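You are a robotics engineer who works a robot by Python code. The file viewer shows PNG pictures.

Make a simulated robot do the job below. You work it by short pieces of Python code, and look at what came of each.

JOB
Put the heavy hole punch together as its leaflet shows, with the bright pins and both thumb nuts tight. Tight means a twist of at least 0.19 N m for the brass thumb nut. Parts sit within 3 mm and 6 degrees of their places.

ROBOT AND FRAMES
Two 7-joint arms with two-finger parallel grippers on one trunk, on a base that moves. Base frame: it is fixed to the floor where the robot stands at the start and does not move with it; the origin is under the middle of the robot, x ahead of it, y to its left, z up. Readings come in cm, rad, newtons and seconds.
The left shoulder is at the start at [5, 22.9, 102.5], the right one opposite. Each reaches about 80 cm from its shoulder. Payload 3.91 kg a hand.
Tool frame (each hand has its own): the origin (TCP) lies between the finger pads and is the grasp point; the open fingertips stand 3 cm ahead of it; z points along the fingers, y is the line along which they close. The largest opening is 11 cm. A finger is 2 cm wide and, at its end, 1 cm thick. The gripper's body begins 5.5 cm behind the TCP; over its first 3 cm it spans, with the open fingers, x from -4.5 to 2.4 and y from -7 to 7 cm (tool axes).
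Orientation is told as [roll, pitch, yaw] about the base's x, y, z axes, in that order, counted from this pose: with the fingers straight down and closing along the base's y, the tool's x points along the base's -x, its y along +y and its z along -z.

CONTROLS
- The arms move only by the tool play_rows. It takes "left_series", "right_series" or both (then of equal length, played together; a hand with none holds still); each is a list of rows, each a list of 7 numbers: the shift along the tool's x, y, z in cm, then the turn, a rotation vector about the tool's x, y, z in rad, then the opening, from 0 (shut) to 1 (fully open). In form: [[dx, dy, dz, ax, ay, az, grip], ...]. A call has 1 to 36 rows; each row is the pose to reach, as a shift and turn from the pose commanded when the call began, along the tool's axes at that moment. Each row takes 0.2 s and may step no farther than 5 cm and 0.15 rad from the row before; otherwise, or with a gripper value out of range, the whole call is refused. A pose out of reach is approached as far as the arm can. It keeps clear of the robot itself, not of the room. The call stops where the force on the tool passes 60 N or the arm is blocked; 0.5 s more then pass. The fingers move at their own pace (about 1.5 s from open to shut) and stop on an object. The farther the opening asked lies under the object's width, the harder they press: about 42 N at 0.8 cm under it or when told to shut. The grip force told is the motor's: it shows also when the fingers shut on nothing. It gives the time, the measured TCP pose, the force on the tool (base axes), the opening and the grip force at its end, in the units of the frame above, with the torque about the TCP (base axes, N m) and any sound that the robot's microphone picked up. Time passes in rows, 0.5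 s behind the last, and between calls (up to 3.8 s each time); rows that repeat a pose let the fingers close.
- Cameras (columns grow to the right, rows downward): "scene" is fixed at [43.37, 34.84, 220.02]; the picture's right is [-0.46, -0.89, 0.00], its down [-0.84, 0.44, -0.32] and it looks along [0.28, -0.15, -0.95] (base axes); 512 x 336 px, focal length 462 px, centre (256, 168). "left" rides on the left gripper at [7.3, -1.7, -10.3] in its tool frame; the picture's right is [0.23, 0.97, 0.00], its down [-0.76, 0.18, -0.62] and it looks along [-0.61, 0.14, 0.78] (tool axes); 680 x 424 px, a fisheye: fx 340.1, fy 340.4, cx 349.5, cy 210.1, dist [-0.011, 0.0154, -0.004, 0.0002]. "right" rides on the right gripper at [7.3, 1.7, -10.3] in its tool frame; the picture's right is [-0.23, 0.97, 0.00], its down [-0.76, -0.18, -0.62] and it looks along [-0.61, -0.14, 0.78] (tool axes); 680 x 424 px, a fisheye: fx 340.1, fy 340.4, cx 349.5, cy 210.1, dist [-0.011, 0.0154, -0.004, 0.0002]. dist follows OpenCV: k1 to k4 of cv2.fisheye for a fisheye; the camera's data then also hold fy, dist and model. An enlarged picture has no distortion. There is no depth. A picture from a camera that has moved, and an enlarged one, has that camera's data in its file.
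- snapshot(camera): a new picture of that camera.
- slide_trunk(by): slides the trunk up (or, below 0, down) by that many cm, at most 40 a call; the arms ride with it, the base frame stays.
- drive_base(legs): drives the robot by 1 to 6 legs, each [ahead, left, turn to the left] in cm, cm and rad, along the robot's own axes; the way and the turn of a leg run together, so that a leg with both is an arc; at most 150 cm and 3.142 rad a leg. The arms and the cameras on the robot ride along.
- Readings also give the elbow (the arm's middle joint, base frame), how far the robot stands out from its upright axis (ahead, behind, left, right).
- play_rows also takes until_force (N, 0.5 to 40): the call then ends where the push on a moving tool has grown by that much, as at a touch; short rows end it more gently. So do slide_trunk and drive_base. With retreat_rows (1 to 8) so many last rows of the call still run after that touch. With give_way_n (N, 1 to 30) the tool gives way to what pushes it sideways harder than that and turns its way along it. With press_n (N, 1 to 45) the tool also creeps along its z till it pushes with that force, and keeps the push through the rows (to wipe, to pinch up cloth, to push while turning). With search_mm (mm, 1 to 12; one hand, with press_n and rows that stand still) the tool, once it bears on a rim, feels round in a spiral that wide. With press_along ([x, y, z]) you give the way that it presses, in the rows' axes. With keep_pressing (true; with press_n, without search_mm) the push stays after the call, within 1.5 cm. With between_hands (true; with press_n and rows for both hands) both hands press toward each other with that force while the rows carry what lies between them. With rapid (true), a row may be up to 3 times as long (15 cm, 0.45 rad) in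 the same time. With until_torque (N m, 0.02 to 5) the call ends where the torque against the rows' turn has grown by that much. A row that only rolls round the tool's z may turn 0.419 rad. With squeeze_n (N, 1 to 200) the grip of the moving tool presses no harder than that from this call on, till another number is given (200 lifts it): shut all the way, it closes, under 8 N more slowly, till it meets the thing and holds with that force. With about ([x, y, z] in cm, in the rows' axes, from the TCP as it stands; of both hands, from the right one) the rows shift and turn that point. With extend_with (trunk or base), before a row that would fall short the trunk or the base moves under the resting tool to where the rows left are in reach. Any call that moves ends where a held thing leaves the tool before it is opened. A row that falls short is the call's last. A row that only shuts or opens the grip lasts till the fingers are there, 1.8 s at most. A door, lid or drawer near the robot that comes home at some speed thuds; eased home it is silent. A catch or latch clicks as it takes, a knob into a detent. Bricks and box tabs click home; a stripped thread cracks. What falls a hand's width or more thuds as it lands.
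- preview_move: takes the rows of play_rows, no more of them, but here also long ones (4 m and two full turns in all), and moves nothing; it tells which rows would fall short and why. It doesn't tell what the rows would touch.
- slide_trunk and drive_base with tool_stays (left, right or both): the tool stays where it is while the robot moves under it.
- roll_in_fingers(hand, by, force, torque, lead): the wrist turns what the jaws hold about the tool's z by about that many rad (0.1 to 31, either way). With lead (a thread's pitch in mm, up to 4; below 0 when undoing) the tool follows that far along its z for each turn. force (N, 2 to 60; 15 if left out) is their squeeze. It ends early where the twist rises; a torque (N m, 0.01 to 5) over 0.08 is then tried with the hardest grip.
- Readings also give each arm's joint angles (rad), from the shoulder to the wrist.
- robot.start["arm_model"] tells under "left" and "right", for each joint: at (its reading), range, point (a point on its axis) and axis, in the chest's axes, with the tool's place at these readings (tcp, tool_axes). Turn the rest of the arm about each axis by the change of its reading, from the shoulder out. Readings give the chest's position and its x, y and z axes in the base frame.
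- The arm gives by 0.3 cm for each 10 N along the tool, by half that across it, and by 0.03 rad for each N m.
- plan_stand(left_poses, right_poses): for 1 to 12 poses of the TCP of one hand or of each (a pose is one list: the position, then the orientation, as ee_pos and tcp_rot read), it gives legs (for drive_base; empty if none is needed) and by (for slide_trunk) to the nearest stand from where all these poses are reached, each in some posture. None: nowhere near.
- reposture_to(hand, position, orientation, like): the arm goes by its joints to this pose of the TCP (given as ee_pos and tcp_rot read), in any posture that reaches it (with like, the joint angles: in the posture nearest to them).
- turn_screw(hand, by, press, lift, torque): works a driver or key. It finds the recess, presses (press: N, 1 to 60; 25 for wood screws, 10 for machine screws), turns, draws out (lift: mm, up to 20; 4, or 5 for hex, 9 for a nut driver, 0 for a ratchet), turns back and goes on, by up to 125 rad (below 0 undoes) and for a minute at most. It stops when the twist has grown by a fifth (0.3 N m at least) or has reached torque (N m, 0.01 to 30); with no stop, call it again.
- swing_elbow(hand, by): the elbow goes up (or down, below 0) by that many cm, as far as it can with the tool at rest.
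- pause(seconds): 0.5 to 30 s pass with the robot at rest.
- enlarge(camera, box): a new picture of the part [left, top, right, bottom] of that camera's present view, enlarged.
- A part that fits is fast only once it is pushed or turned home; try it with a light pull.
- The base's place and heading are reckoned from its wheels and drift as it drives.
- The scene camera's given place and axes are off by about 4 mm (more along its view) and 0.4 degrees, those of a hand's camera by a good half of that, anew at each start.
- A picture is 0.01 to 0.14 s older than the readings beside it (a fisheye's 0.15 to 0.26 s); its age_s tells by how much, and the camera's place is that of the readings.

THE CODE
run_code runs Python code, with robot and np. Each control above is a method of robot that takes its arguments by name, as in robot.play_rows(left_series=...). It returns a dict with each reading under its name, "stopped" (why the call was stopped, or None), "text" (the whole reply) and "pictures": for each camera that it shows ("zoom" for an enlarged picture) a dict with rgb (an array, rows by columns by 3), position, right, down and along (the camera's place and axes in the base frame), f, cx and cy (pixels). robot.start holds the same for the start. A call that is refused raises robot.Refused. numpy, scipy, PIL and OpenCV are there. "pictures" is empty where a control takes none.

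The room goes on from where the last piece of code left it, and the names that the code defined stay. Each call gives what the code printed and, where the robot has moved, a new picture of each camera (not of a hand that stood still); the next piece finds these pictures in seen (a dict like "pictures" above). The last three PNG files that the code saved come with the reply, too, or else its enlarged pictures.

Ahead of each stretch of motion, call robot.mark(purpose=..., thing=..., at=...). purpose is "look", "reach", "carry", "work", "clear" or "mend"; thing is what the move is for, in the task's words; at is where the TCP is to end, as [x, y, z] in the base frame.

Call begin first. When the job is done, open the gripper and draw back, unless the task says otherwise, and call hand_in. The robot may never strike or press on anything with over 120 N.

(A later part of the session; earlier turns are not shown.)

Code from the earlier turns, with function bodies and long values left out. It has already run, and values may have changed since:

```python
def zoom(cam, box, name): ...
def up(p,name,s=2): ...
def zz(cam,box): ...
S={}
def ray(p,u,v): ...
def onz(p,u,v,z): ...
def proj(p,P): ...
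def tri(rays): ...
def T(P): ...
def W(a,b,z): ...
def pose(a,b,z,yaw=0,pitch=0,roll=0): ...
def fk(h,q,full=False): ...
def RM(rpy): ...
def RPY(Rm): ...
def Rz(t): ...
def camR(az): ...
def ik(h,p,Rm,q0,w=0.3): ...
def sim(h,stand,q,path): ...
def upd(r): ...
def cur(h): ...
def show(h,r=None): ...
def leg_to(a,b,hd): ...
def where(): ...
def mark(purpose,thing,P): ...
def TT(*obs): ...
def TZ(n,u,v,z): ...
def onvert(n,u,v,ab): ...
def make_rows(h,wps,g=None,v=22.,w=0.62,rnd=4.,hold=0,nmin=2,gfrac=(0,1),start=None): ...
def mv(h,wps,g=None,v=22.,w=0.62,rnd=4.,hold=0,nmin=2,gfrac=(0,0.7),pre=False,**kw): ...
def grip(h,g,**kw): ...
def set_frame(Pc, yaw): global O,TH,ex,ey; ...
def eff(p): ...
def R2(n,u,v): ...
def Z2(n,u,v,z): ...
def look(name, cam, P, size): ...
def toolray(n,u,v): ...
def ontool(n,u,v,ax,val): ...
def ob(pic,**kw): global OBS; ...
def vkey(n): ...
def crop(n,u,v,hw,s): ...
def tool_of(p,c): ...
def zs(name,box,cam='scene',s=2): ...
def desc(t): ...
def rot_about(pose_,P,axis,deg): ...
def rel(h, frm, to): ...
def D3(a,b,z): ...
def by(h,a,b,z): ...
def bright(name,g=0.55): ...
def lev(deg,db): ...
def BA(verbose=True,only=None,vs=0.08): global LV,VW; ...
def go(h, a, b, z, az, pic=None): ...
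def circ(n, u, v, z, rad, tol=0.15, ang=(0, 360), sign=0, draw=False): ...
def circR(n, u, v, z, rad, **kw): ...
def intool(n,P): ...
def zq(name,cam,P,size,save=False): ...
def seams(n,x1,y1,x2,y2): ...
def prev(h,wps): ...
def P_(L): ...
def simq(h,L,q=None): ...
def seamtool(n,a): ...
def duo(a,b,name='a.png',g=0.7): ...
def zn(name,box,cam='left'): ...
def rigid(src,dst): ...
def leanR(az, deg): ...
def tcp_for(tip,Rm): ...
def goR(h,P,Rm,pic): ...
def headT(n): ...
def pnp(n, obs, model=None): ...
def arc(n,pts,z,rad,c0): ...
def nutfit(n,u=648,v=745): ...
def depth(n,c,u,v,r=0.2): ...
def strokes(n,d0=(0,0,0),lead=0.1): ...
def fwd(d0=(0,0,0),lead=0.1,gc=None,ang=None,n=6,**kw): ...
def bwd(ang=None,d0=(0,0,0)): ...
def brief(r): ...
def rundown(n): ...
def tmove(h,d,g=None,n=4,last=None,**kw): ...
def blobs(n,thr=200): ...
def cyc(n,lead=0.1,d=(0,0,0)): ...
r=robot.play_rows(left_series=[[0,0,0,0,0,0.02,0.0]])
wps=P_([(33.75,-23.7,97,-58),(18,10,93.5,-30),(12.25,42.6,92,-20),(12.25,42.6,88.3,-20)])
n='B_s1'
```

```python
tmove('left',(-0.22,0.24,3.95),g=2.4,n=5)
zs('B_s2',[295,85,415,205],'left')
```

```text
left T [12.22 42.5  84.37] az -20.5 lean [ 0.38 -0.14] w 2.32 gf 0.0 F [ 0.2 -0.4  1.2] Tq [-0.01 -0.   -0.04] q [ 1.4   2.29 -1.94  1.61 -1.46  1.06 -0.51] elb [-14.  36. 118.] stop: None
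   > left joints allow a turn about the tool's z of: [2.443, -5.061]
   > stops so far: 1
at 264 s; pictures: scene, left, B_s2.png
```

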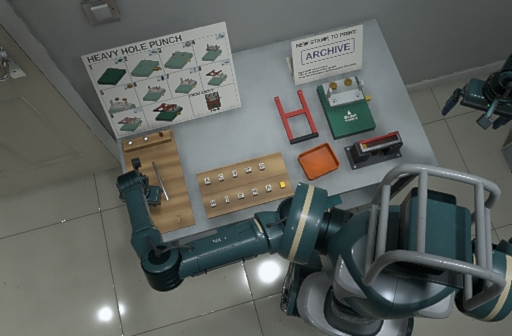

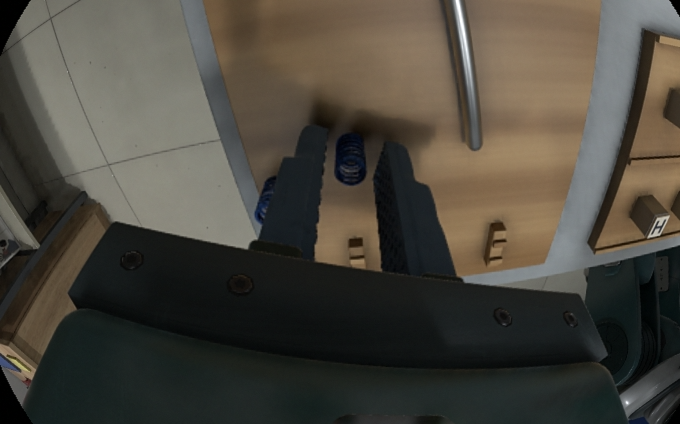

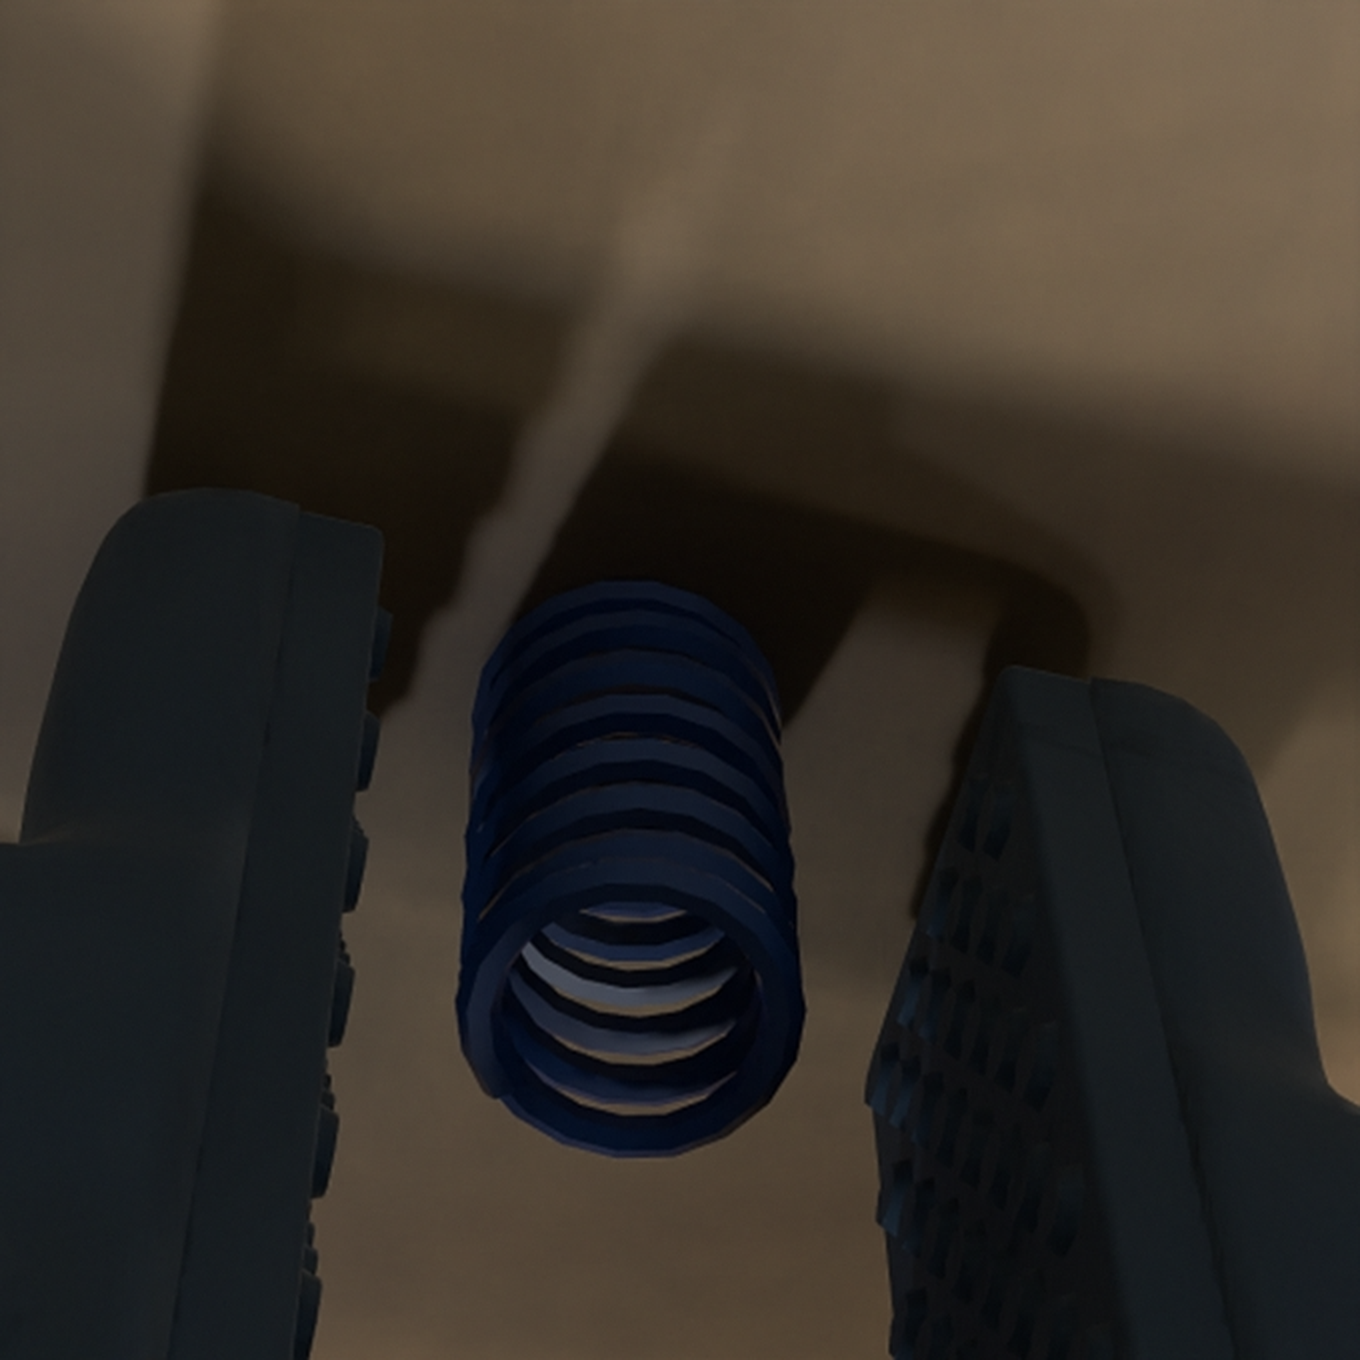

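```python
n='B_s2'
print(T(S[n]['tool'][0]))
for z in (1.2,1.4,1.6): print(ontool(n,632,1015,2,z),np.linalg.norm(ontool(n,457,1012,2,z)-ontool(n,806,1012,2,z)))
for z in (3.7,3.9): print(ontool(n,628,581,2,z))
grip('left',0,squeeze_n=12)
zs('B_s3',[295,85,415,205],'left')
```

```text
[12.267 42.549 84.494]
[ 0.168 -0.073  1.2  ] 1.2532261653942303
[ 0.045 -0.044  1.4  ] 1.2759196285231276
[-0.079 -0.014  1.6  ] 1.2986130916520247
[ 0.634 -0.198  3.7  ]
[ 0.54  -0.175  3.9  ]
left T [12.23 42.49 84.37] az -20.5 lean [ 0.38 -0.14] w 1.19 gf 15.4 F [ 0.1  0.4 -0.4] Tq [ 0.01  0.01 -0.01] q [ 1.4   2.29 -1.94  1.61 -1.46  1.06 -0.51] elb [-14.  36. 118.] stop: None
   > left joints allow a turn about the tool's z of: [2.443, -5.061]
   > stops so far: 1
at 265 s; pictures: scene, left, B_s3.png
```

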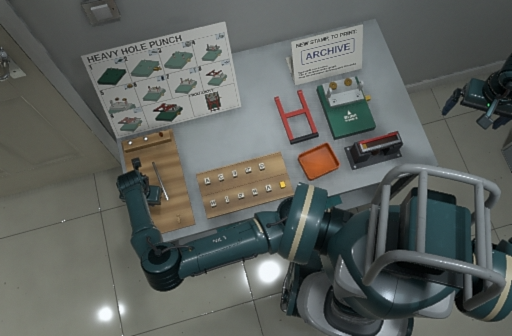

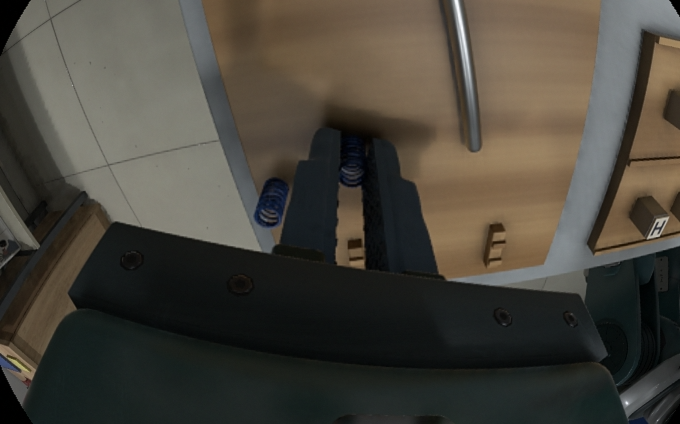

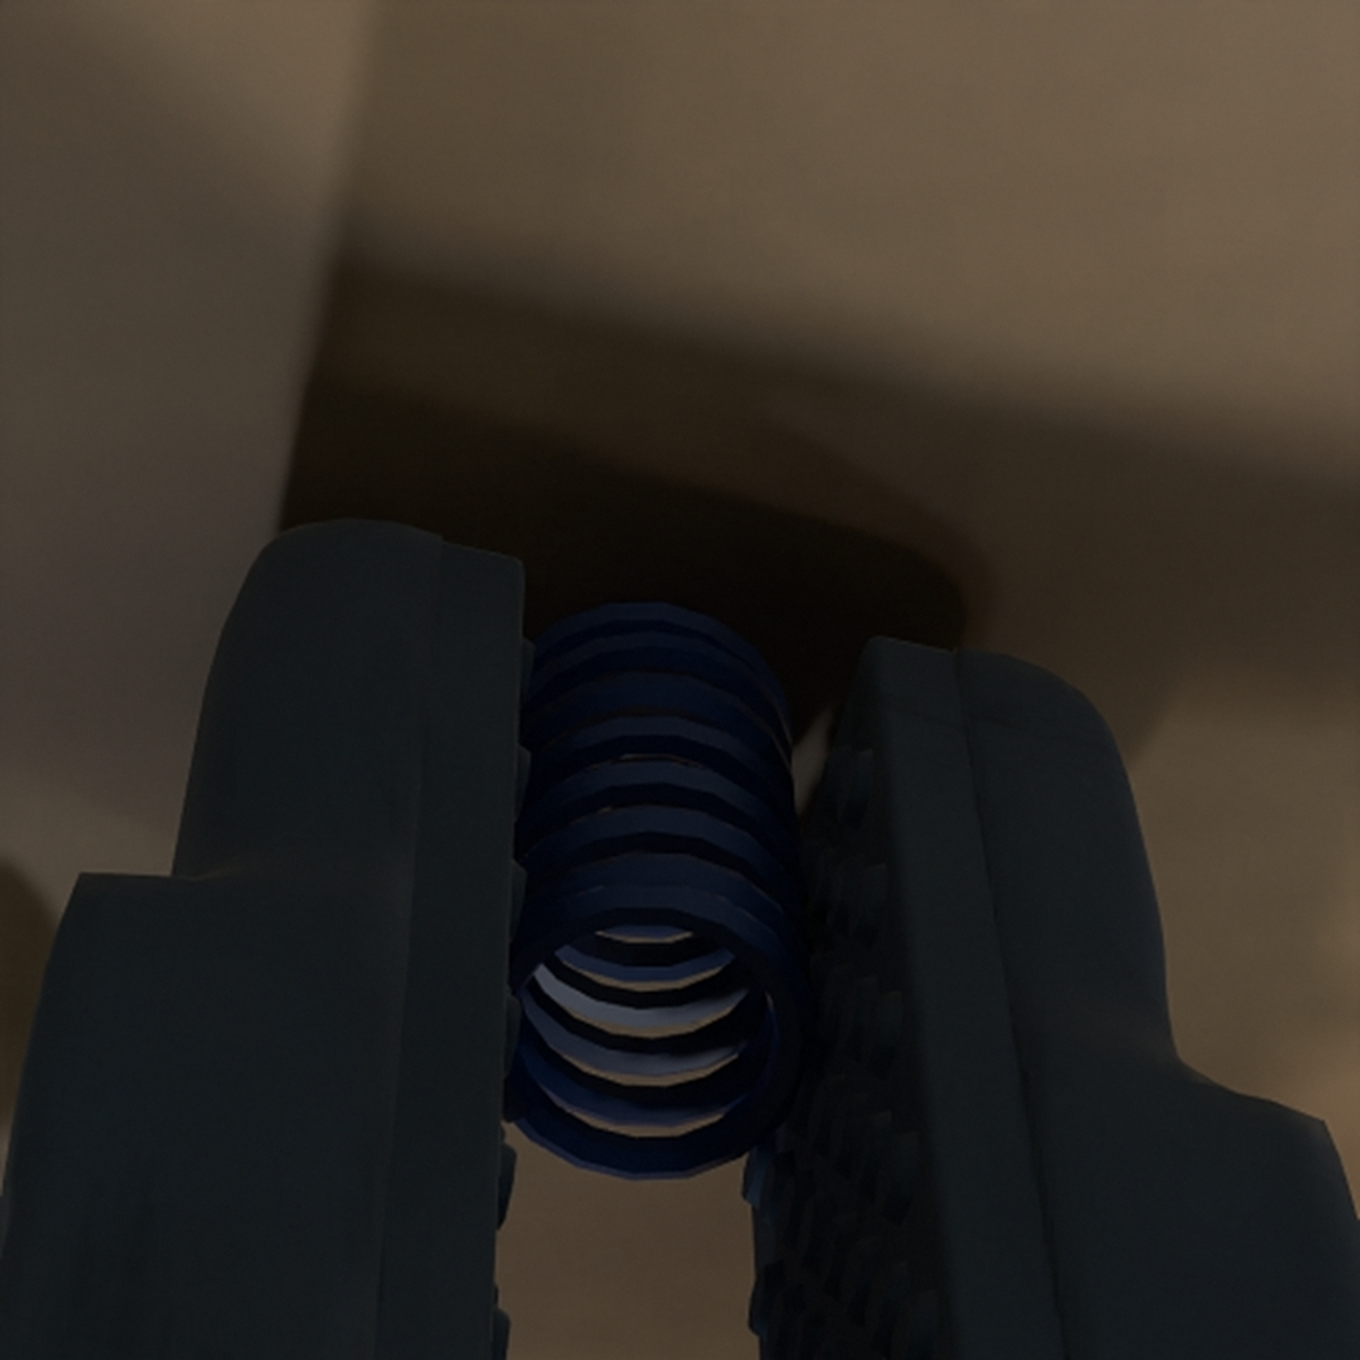

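```python
wps=P_([(12.25,42.5,91,-20),(18,10,94,-15),(28.1,-30.15,97,-8),(28.1,-30.15,92.3,-8)])
if prev('left',wps):
    mark('carry','first spring',W(28.1,-30.2,89))
    mv('left',wps,rnd=2.5,hold=1)
    zs('B_s4',[295,85,415,205],'left')
    zs('B_s4w',[190,20,510,260],'left')
```

```text
every row is in reach
left T [ 28.41 -30.09  91.98] az -7.4 lean [-0.33  0.16] w 1.19 gf 15.1 F [0.2 0.1 0.2] Tq [-0.    0.01 -0.02] q [ 1.38  0.39 -1.36  1.13 -1.78  1.62  1.17] elb [ 19.  -2. 110.] stop: None
   > left joints allow a turn about the tool's z of: [4.189, -1.92]
   > stops so far: 1
at 270 s; pictures: scene, left, B_s4.png, B_s4w.png
```

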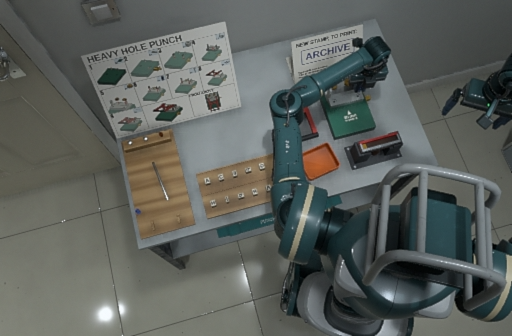

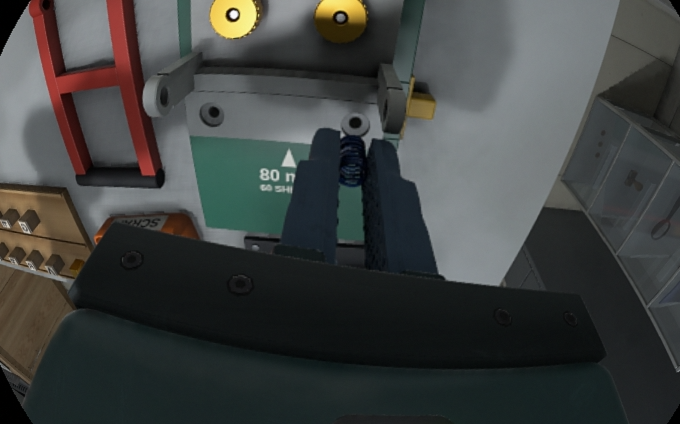

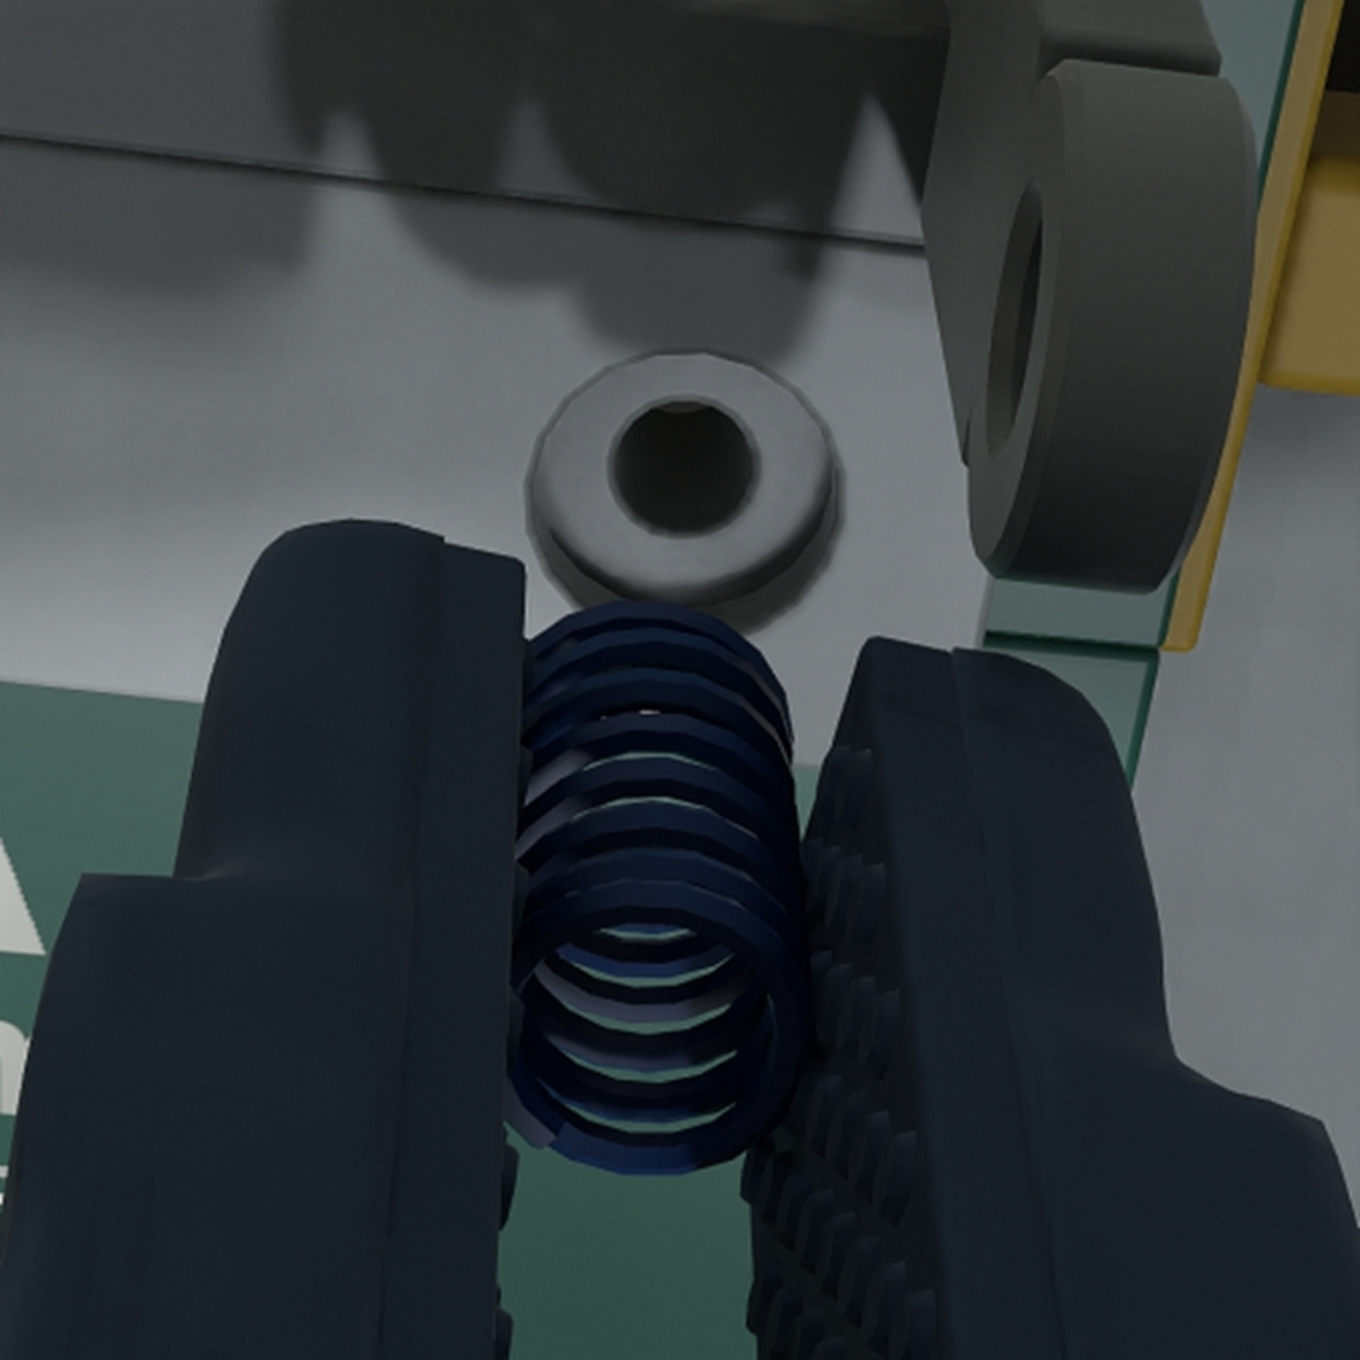

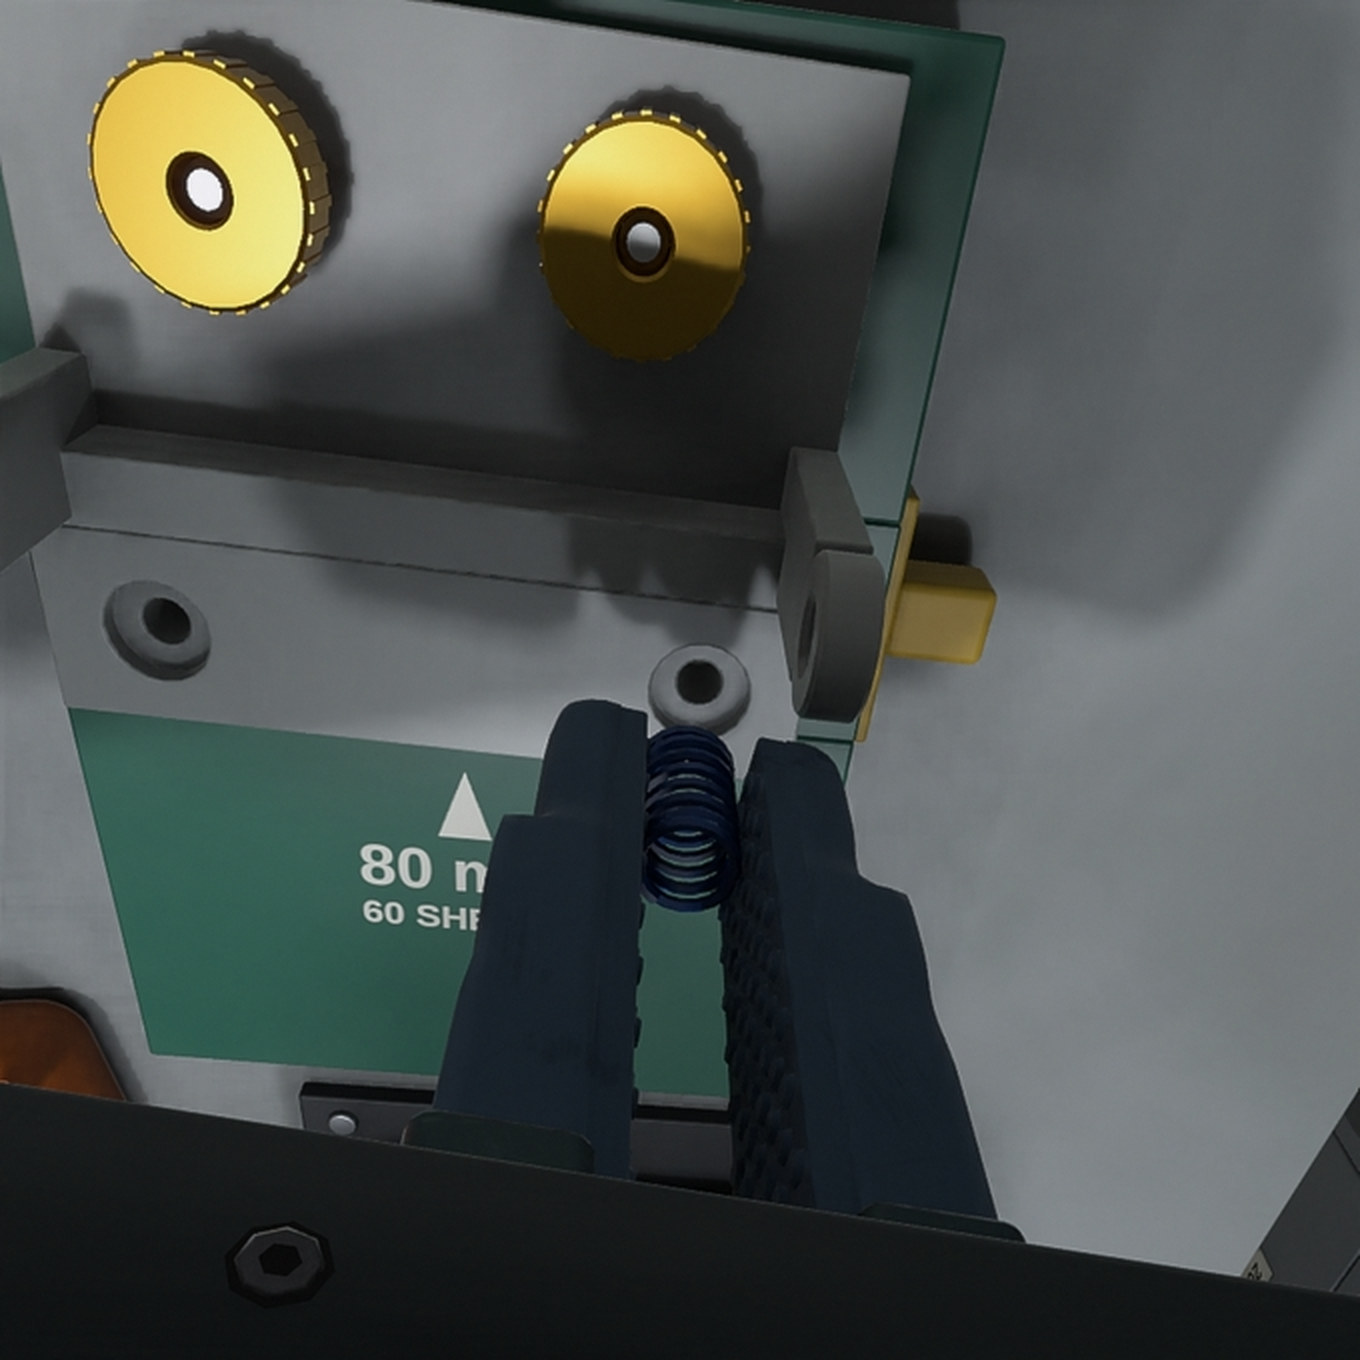

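```python
n='B_s4w'; print(T(S[n]['tool'][0]))
for z in (84.9,85.0,85.13,85.25):
    A=TZ(n,699,681,z);B=TZ(n,167,620,z); s1=TZ(n,205,189.5,z+0.3); s2=TZ(n,644,241.5,z+0.3)
    print(z,A,np.linalg.norm(A-B),np.linalg.norm(s1-s2),intool(n,W(*A)), intool('B_s4',W(*TZ('B_s4',685,467,z))),intool('B_s4',W(*TZ('B_s4',685,498,z+0.3))),np.linalg.norm(TZ('B_s4',525,492,z+.3)-TZ('B_s4',845,498,z+.3)))
print(ontool('B_s4',645,600,2,3.8),ontool('B_s4',645,600,2,3.9),ontool('B_s4',648,1032,2,1.5))
```

```text
[ 28.528 -29.91   92.028]
84.9 [ 28.15  -30.154  84.9  ] 7.951691484590211 5.183165663444488 [-0.301  0.31   7.129] [-0.315  0.317  7.129] [-0.343  0.32   6.829] 1.5700577450506092
85.0 [ 28.195 -30.149  85.   ] 7.904741684751348 5.152010432320885 [-0.258  0.298  7.029] [-0.272  0.305  7.029] [-0.298  0.308  6.729] 1.5606203635157343
85.13 [ 28.253 -30.141  85.13 ] 7.843706944960814 5.111508631860209 [-0.202  0.283  6.898] [-0.216  0.29   6.898] [-0.241  0.292  6.599] 1.548351767520369
85.25 [ 28.307 -30.134  85.25 ] 7.787367185154162 5.074122354511878 [-0.15   0.269  6.778] [-0.164  0.275  6.778] [-0.188  0.278  6.478] 1.5370269096785083
[ 0.521 -0.1    3.8  ] [ 0.473 -0.088  3.9  ] [-0.075  0.046  1.5  ]
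at 270 s; pictures: none, as the robot has not moved
```

```python
tmove('left',(-0.22,0.27,2.7),n=5)
zs('B_s5',[295,85,415,205],'left')
zq('B_s5r','right',W(28.2,-30.2,86),4,save=True)
```

```text
left T [ 28.45 -30.27  89.28] az -7.4 lean [-0.33  0.16] w 1.19 gf 14.7 F [ 0.4 -0.4  0.2] Tq [ 0.03 -0.03 -0.03] q [ 1.34  0.37 -1.38  1.11 -1.8   1.57  1.16] elb [ 18.  -2. 109.] stop: None
   > left joints allow a turn about the tool's z of: [4.189, -1.92]
   > stops so far: 1
at 271 s; pictures: scene, left, B_s5.png, B_s5r.png
```

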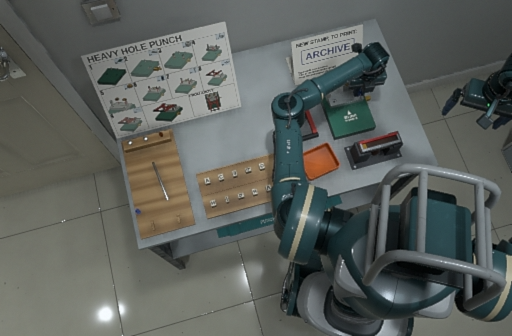

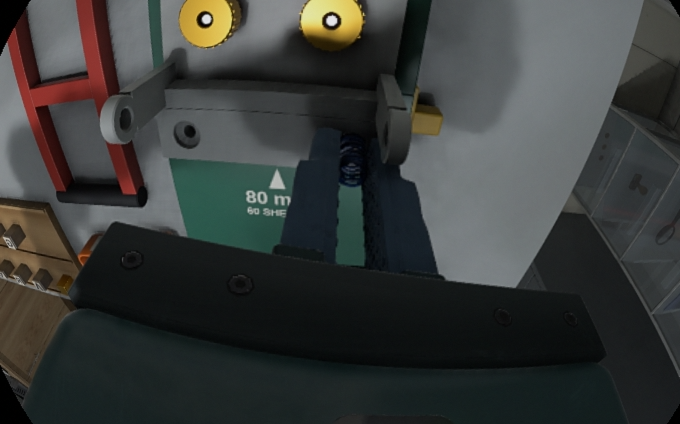

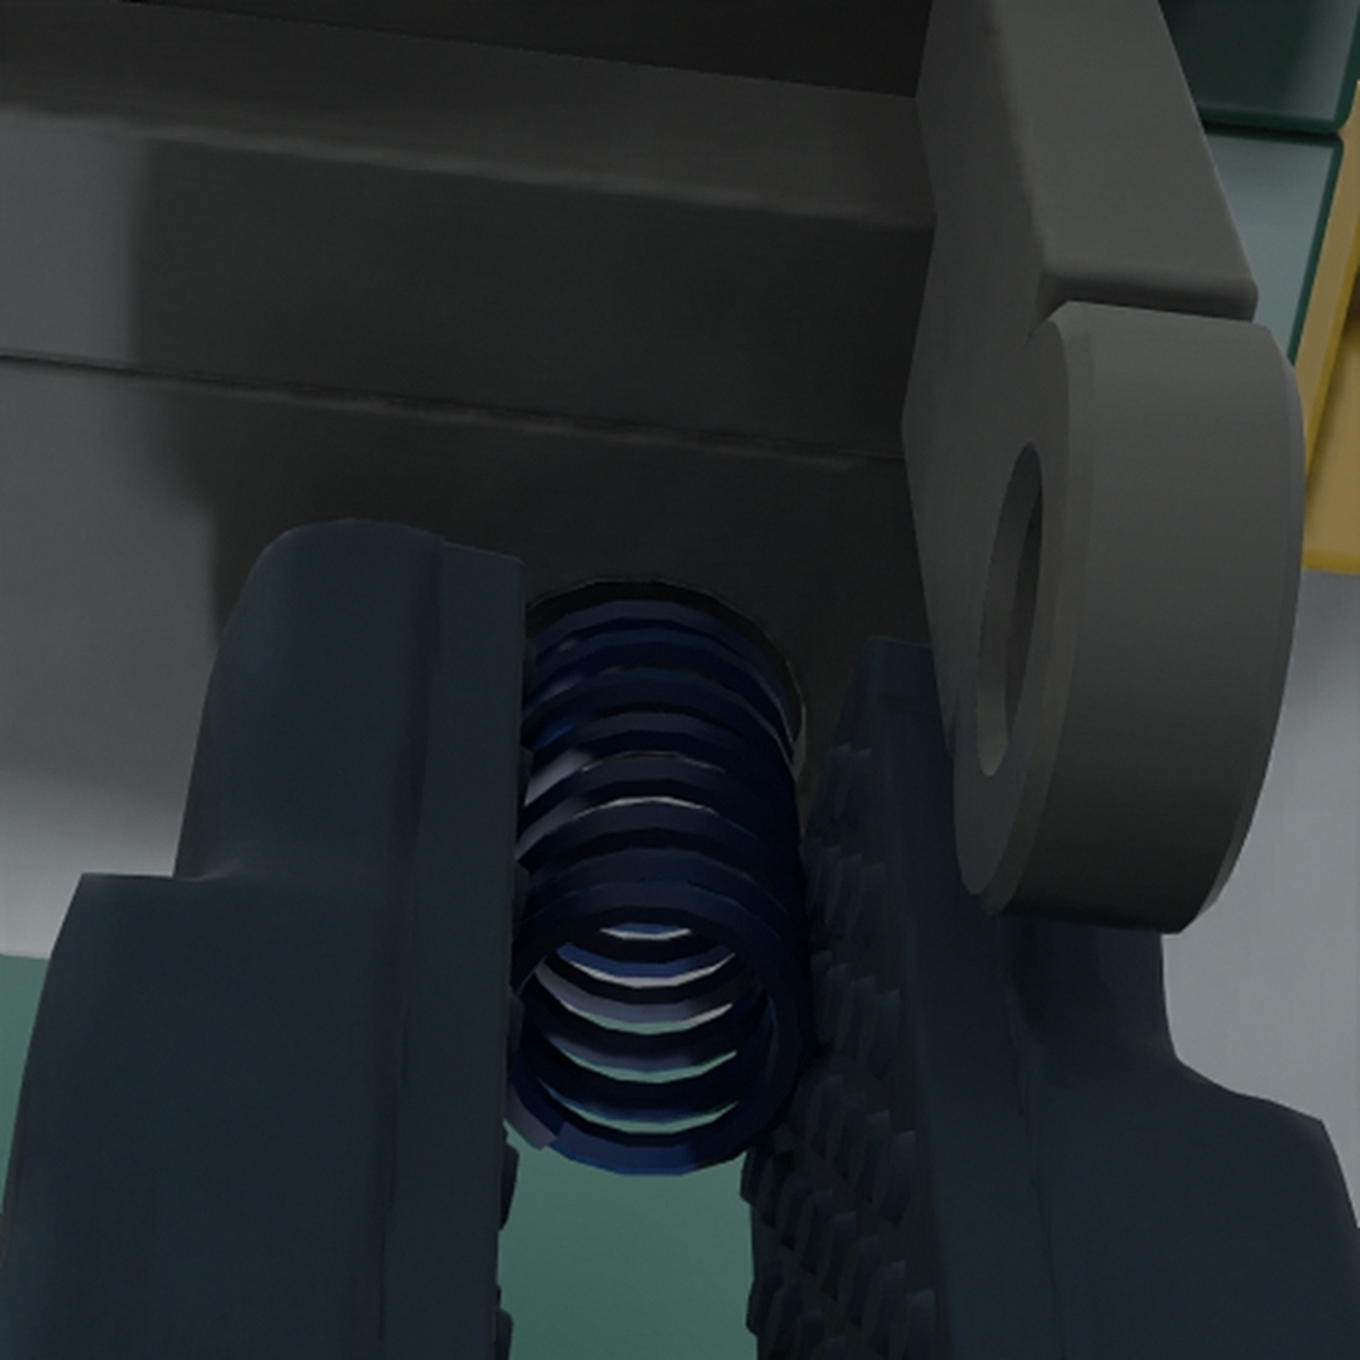

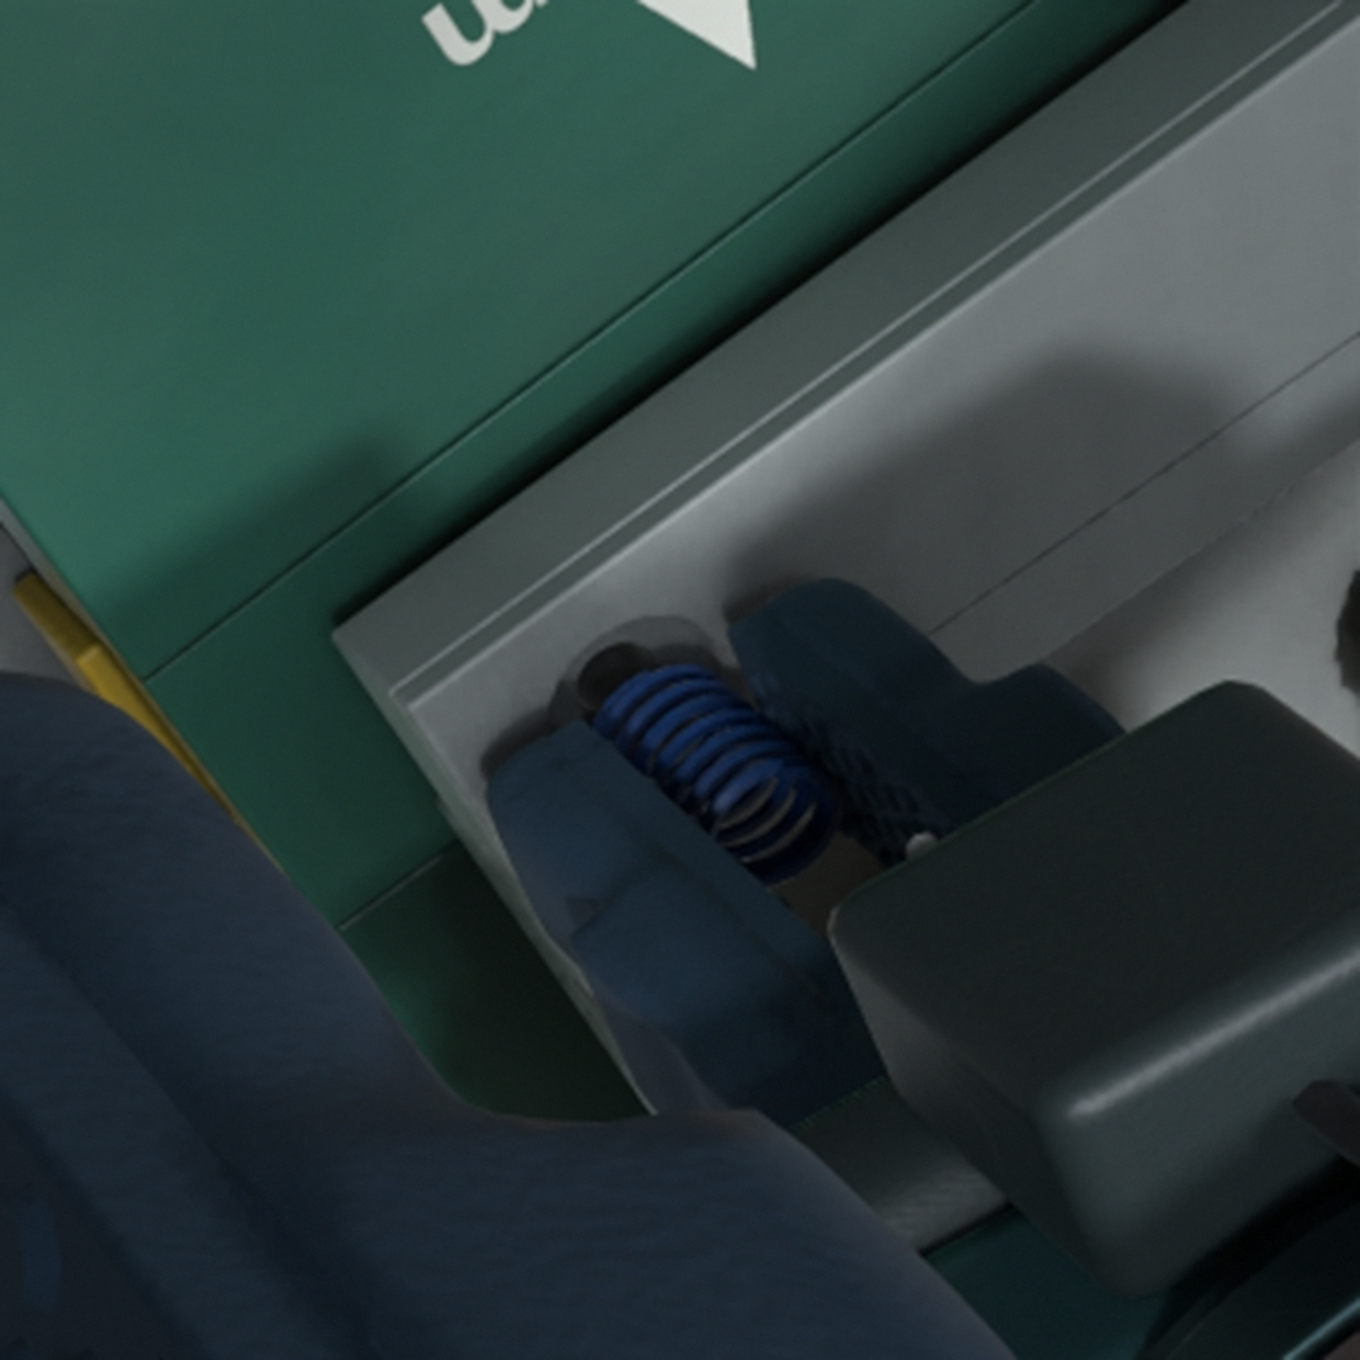

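```python
rows=[[-0.18,-0.02,z,0,0,0,0.0] for z in (0.0,0.12,0.3,0.48,0.62,0.72,0.8)]
r=robot.play_rows(left_series=rows,until_force=2.5); upd(r); show('left',r)
zs('B_s6',[295,85,415,205],'left')
zq('B_s6r','right',W(28.2,-30.2,86),4,save=True)
```

```text
left T [ 28.08 -30.26  88.81] az -7.6 lean [-0.28  0.09] w 1.19 gf 15.2 F [-1.   0.2  0.8] Tq [ 0.01 -0.01  0.01] q [ 1.33  0.37 -1.39  1.12 -1.81  1.56  1.16] elb [ 18.  -2. 109.] stop: stopped in row 7 (left hand): the force on the tool changed by as much as was asked; the commanded pose now lies on the row's line, as far along as the tool got
   > left joints allow a turn about the tool's z of: [4.189, -1.92]
   > stops so far: 1
   > stopped in row 7 (left hand): the force on the tool changed by as much as was asked; the commanded pose now lies on the row's line, as far along as the tool got
at 273 s; pictures: scene, left, B_s6.png, B_s6r.png
```

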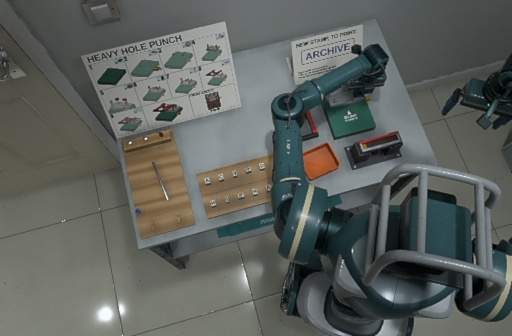

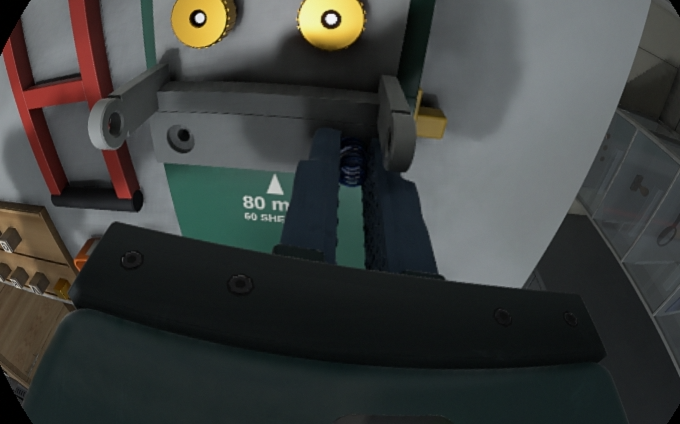

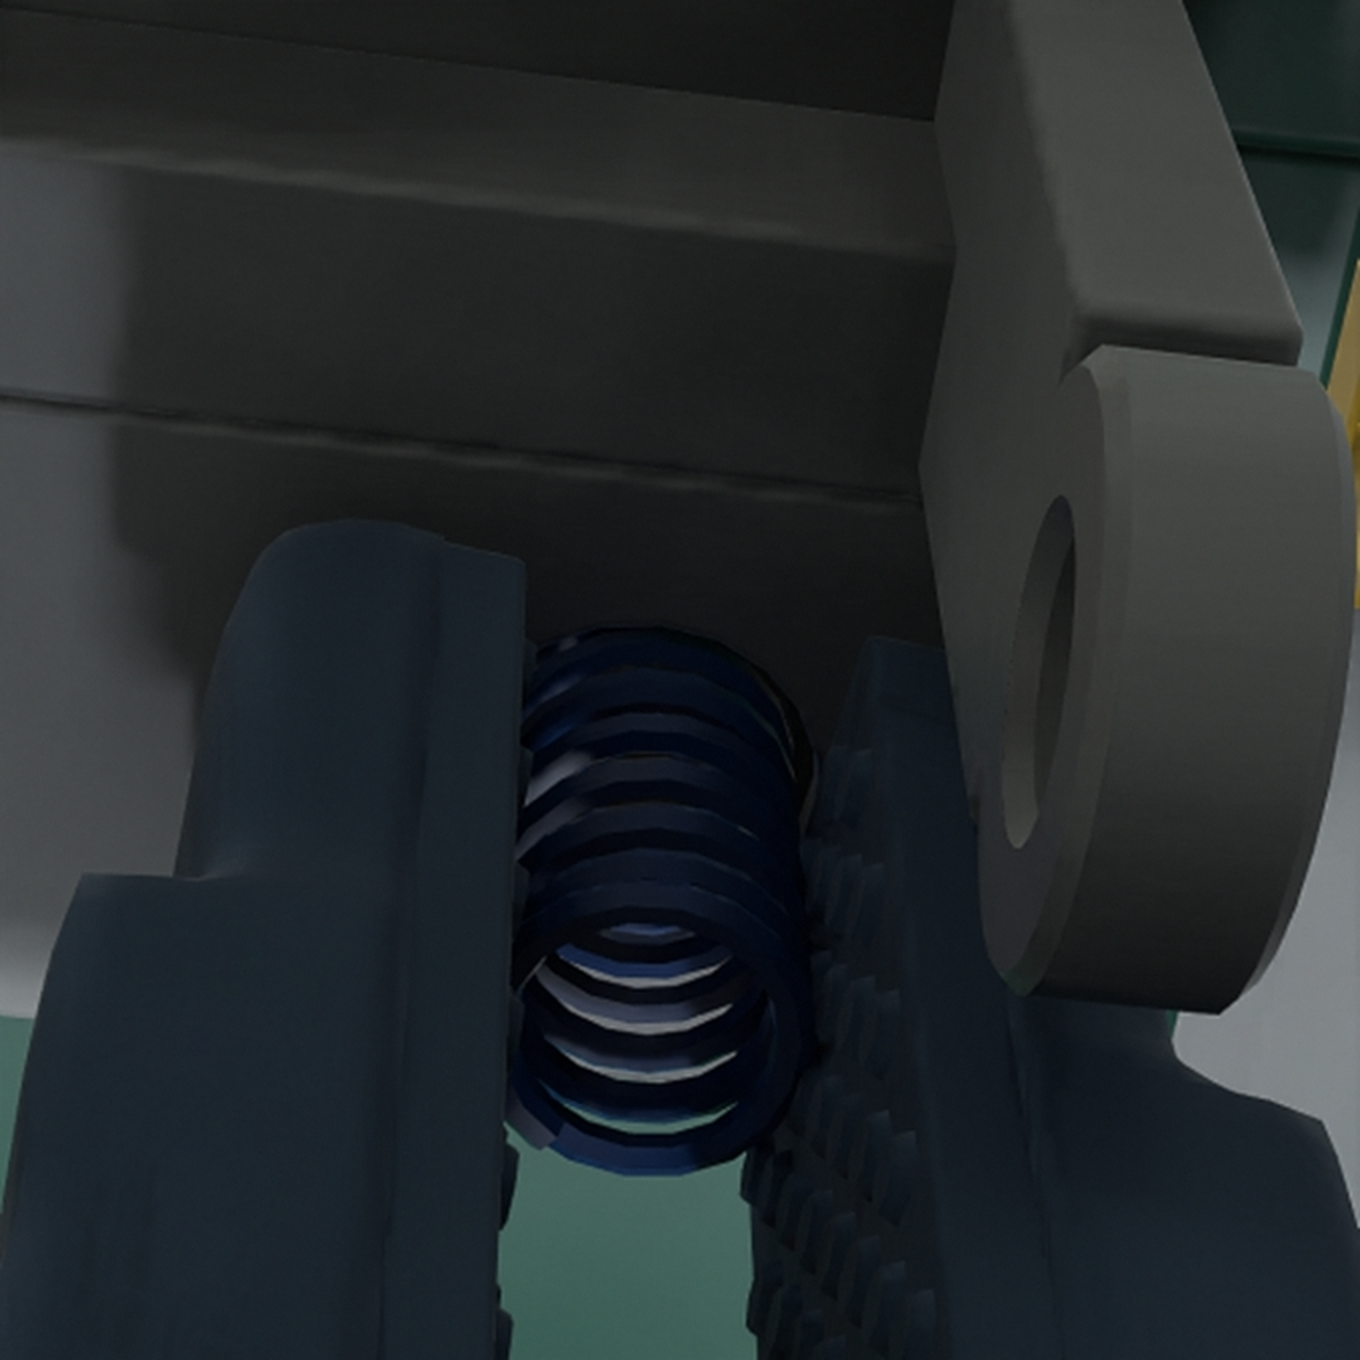

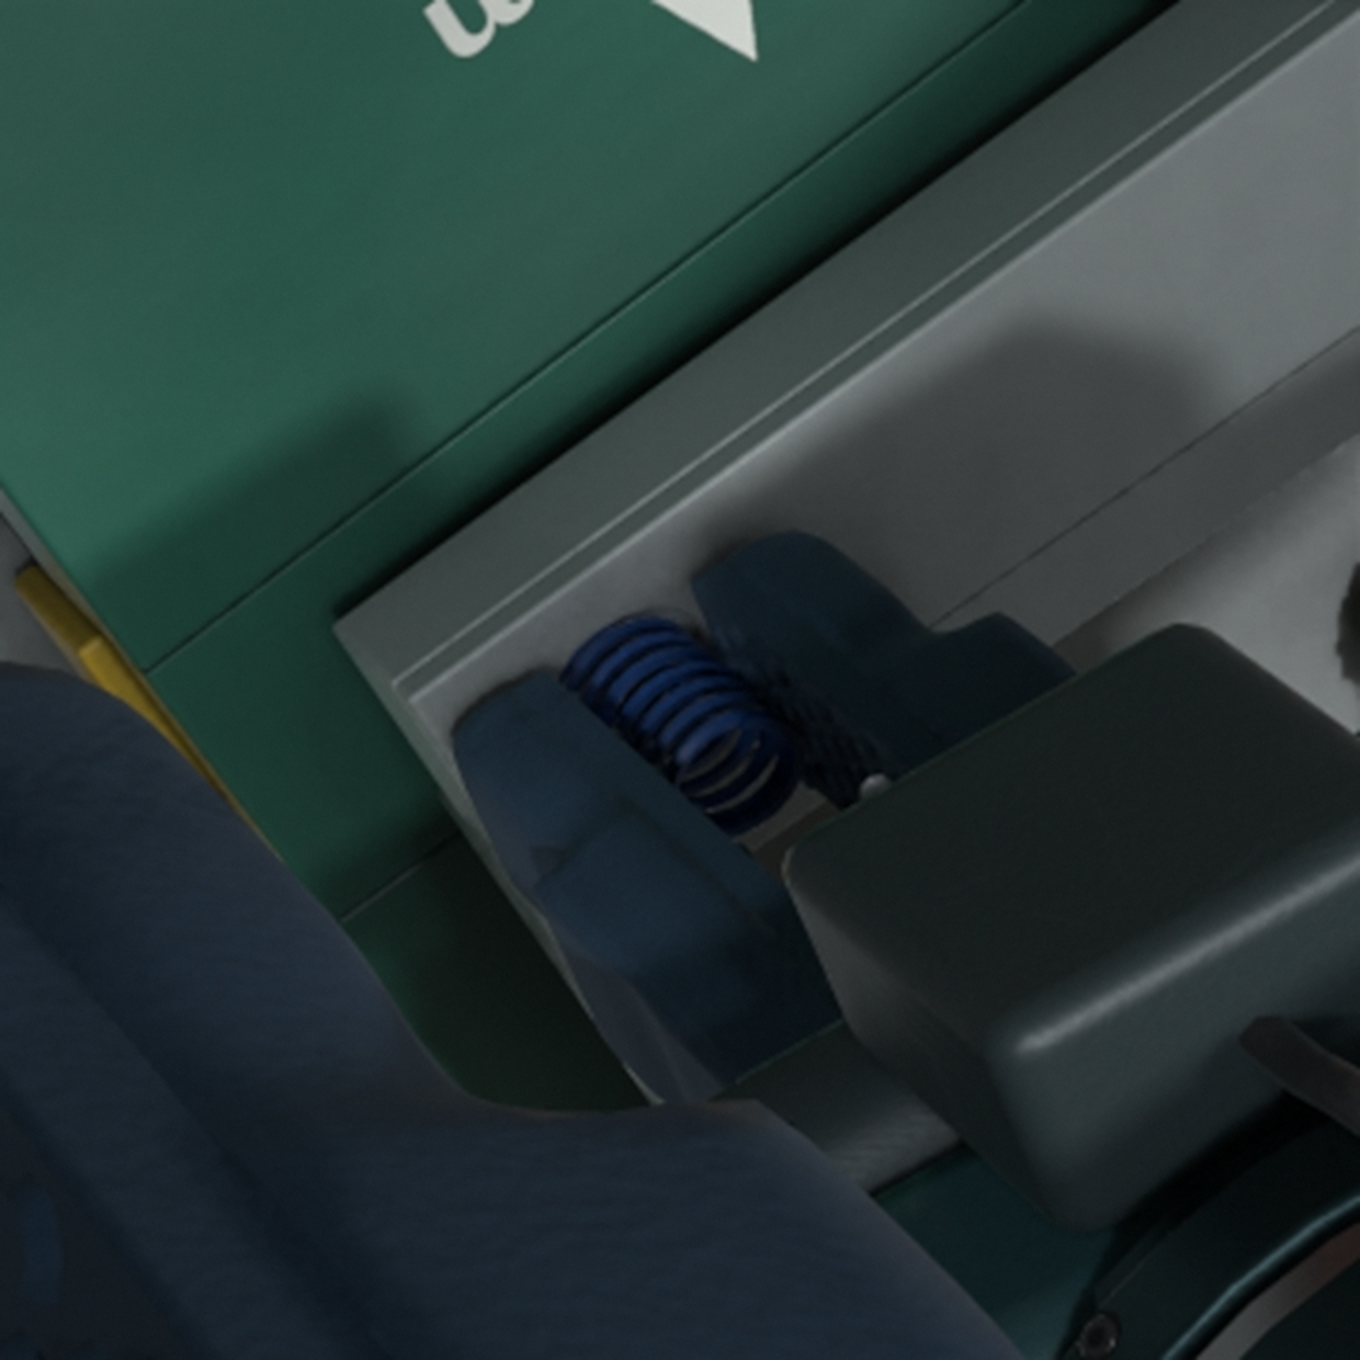

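```python
mark('clear','first spring',W(28.1,-30.25,96))
grip('left',2.2)
zn('B_s7',[295,85,415,205],'left')
a,b,z=T(cur('left')[0])
wps=P_([(a,b,97.5,-7.6),(18,10,93.5,-10),(10.3,46.35,92,-10),(10.3,46.35,88.3,-10)])
if prev('left',wps):
    mark('reach','second spring',W(10.42,46.42,84.5))
    mv('left',wps,g=3.0,rnd=2.5,gfrac=(0.3,0.7),hold=1)
    zs('B_t1',[295,75,415,195],'left')
    zq('B_t1r','right',W(28.2,-30.2,86),4,save=True)
```

```text
left T [ 28.08 -30.26  88.81] az -7.6 lean [-0.28  0.09] w 2.19 gf 0.0 F [-1.  -0.   0.1] Tq [-0.02 -0.03  0.02] q [ 1.33  0.37 -1.39  1.12 -1.81  1.56  1.16] elb [ 18.  -2. 109.] stop: None
   > left joints allow a turn about the tool's z of: [4.189, -1.92]
   > stops so far: 1
every row is in reach
left T [10.46 46.34 88.34] az -10.3 lean [ 0.02 -0.24] w 3.09 gf 0.0 F [-0.  -0.7  0.8] Tq [-0.01 -0.02 -0.03] q [ 1.36  2.35 -1.84  1.53 -1.39  1.15 -0.48] elb [-15.  36. 119.] stop: None
   > left joints allow a turn about the tool's z of: [2.443, -4.887]
   > stops so far: 1
at 278 s; pictures: scene, left, B_t1.png, B_t1r.png
```

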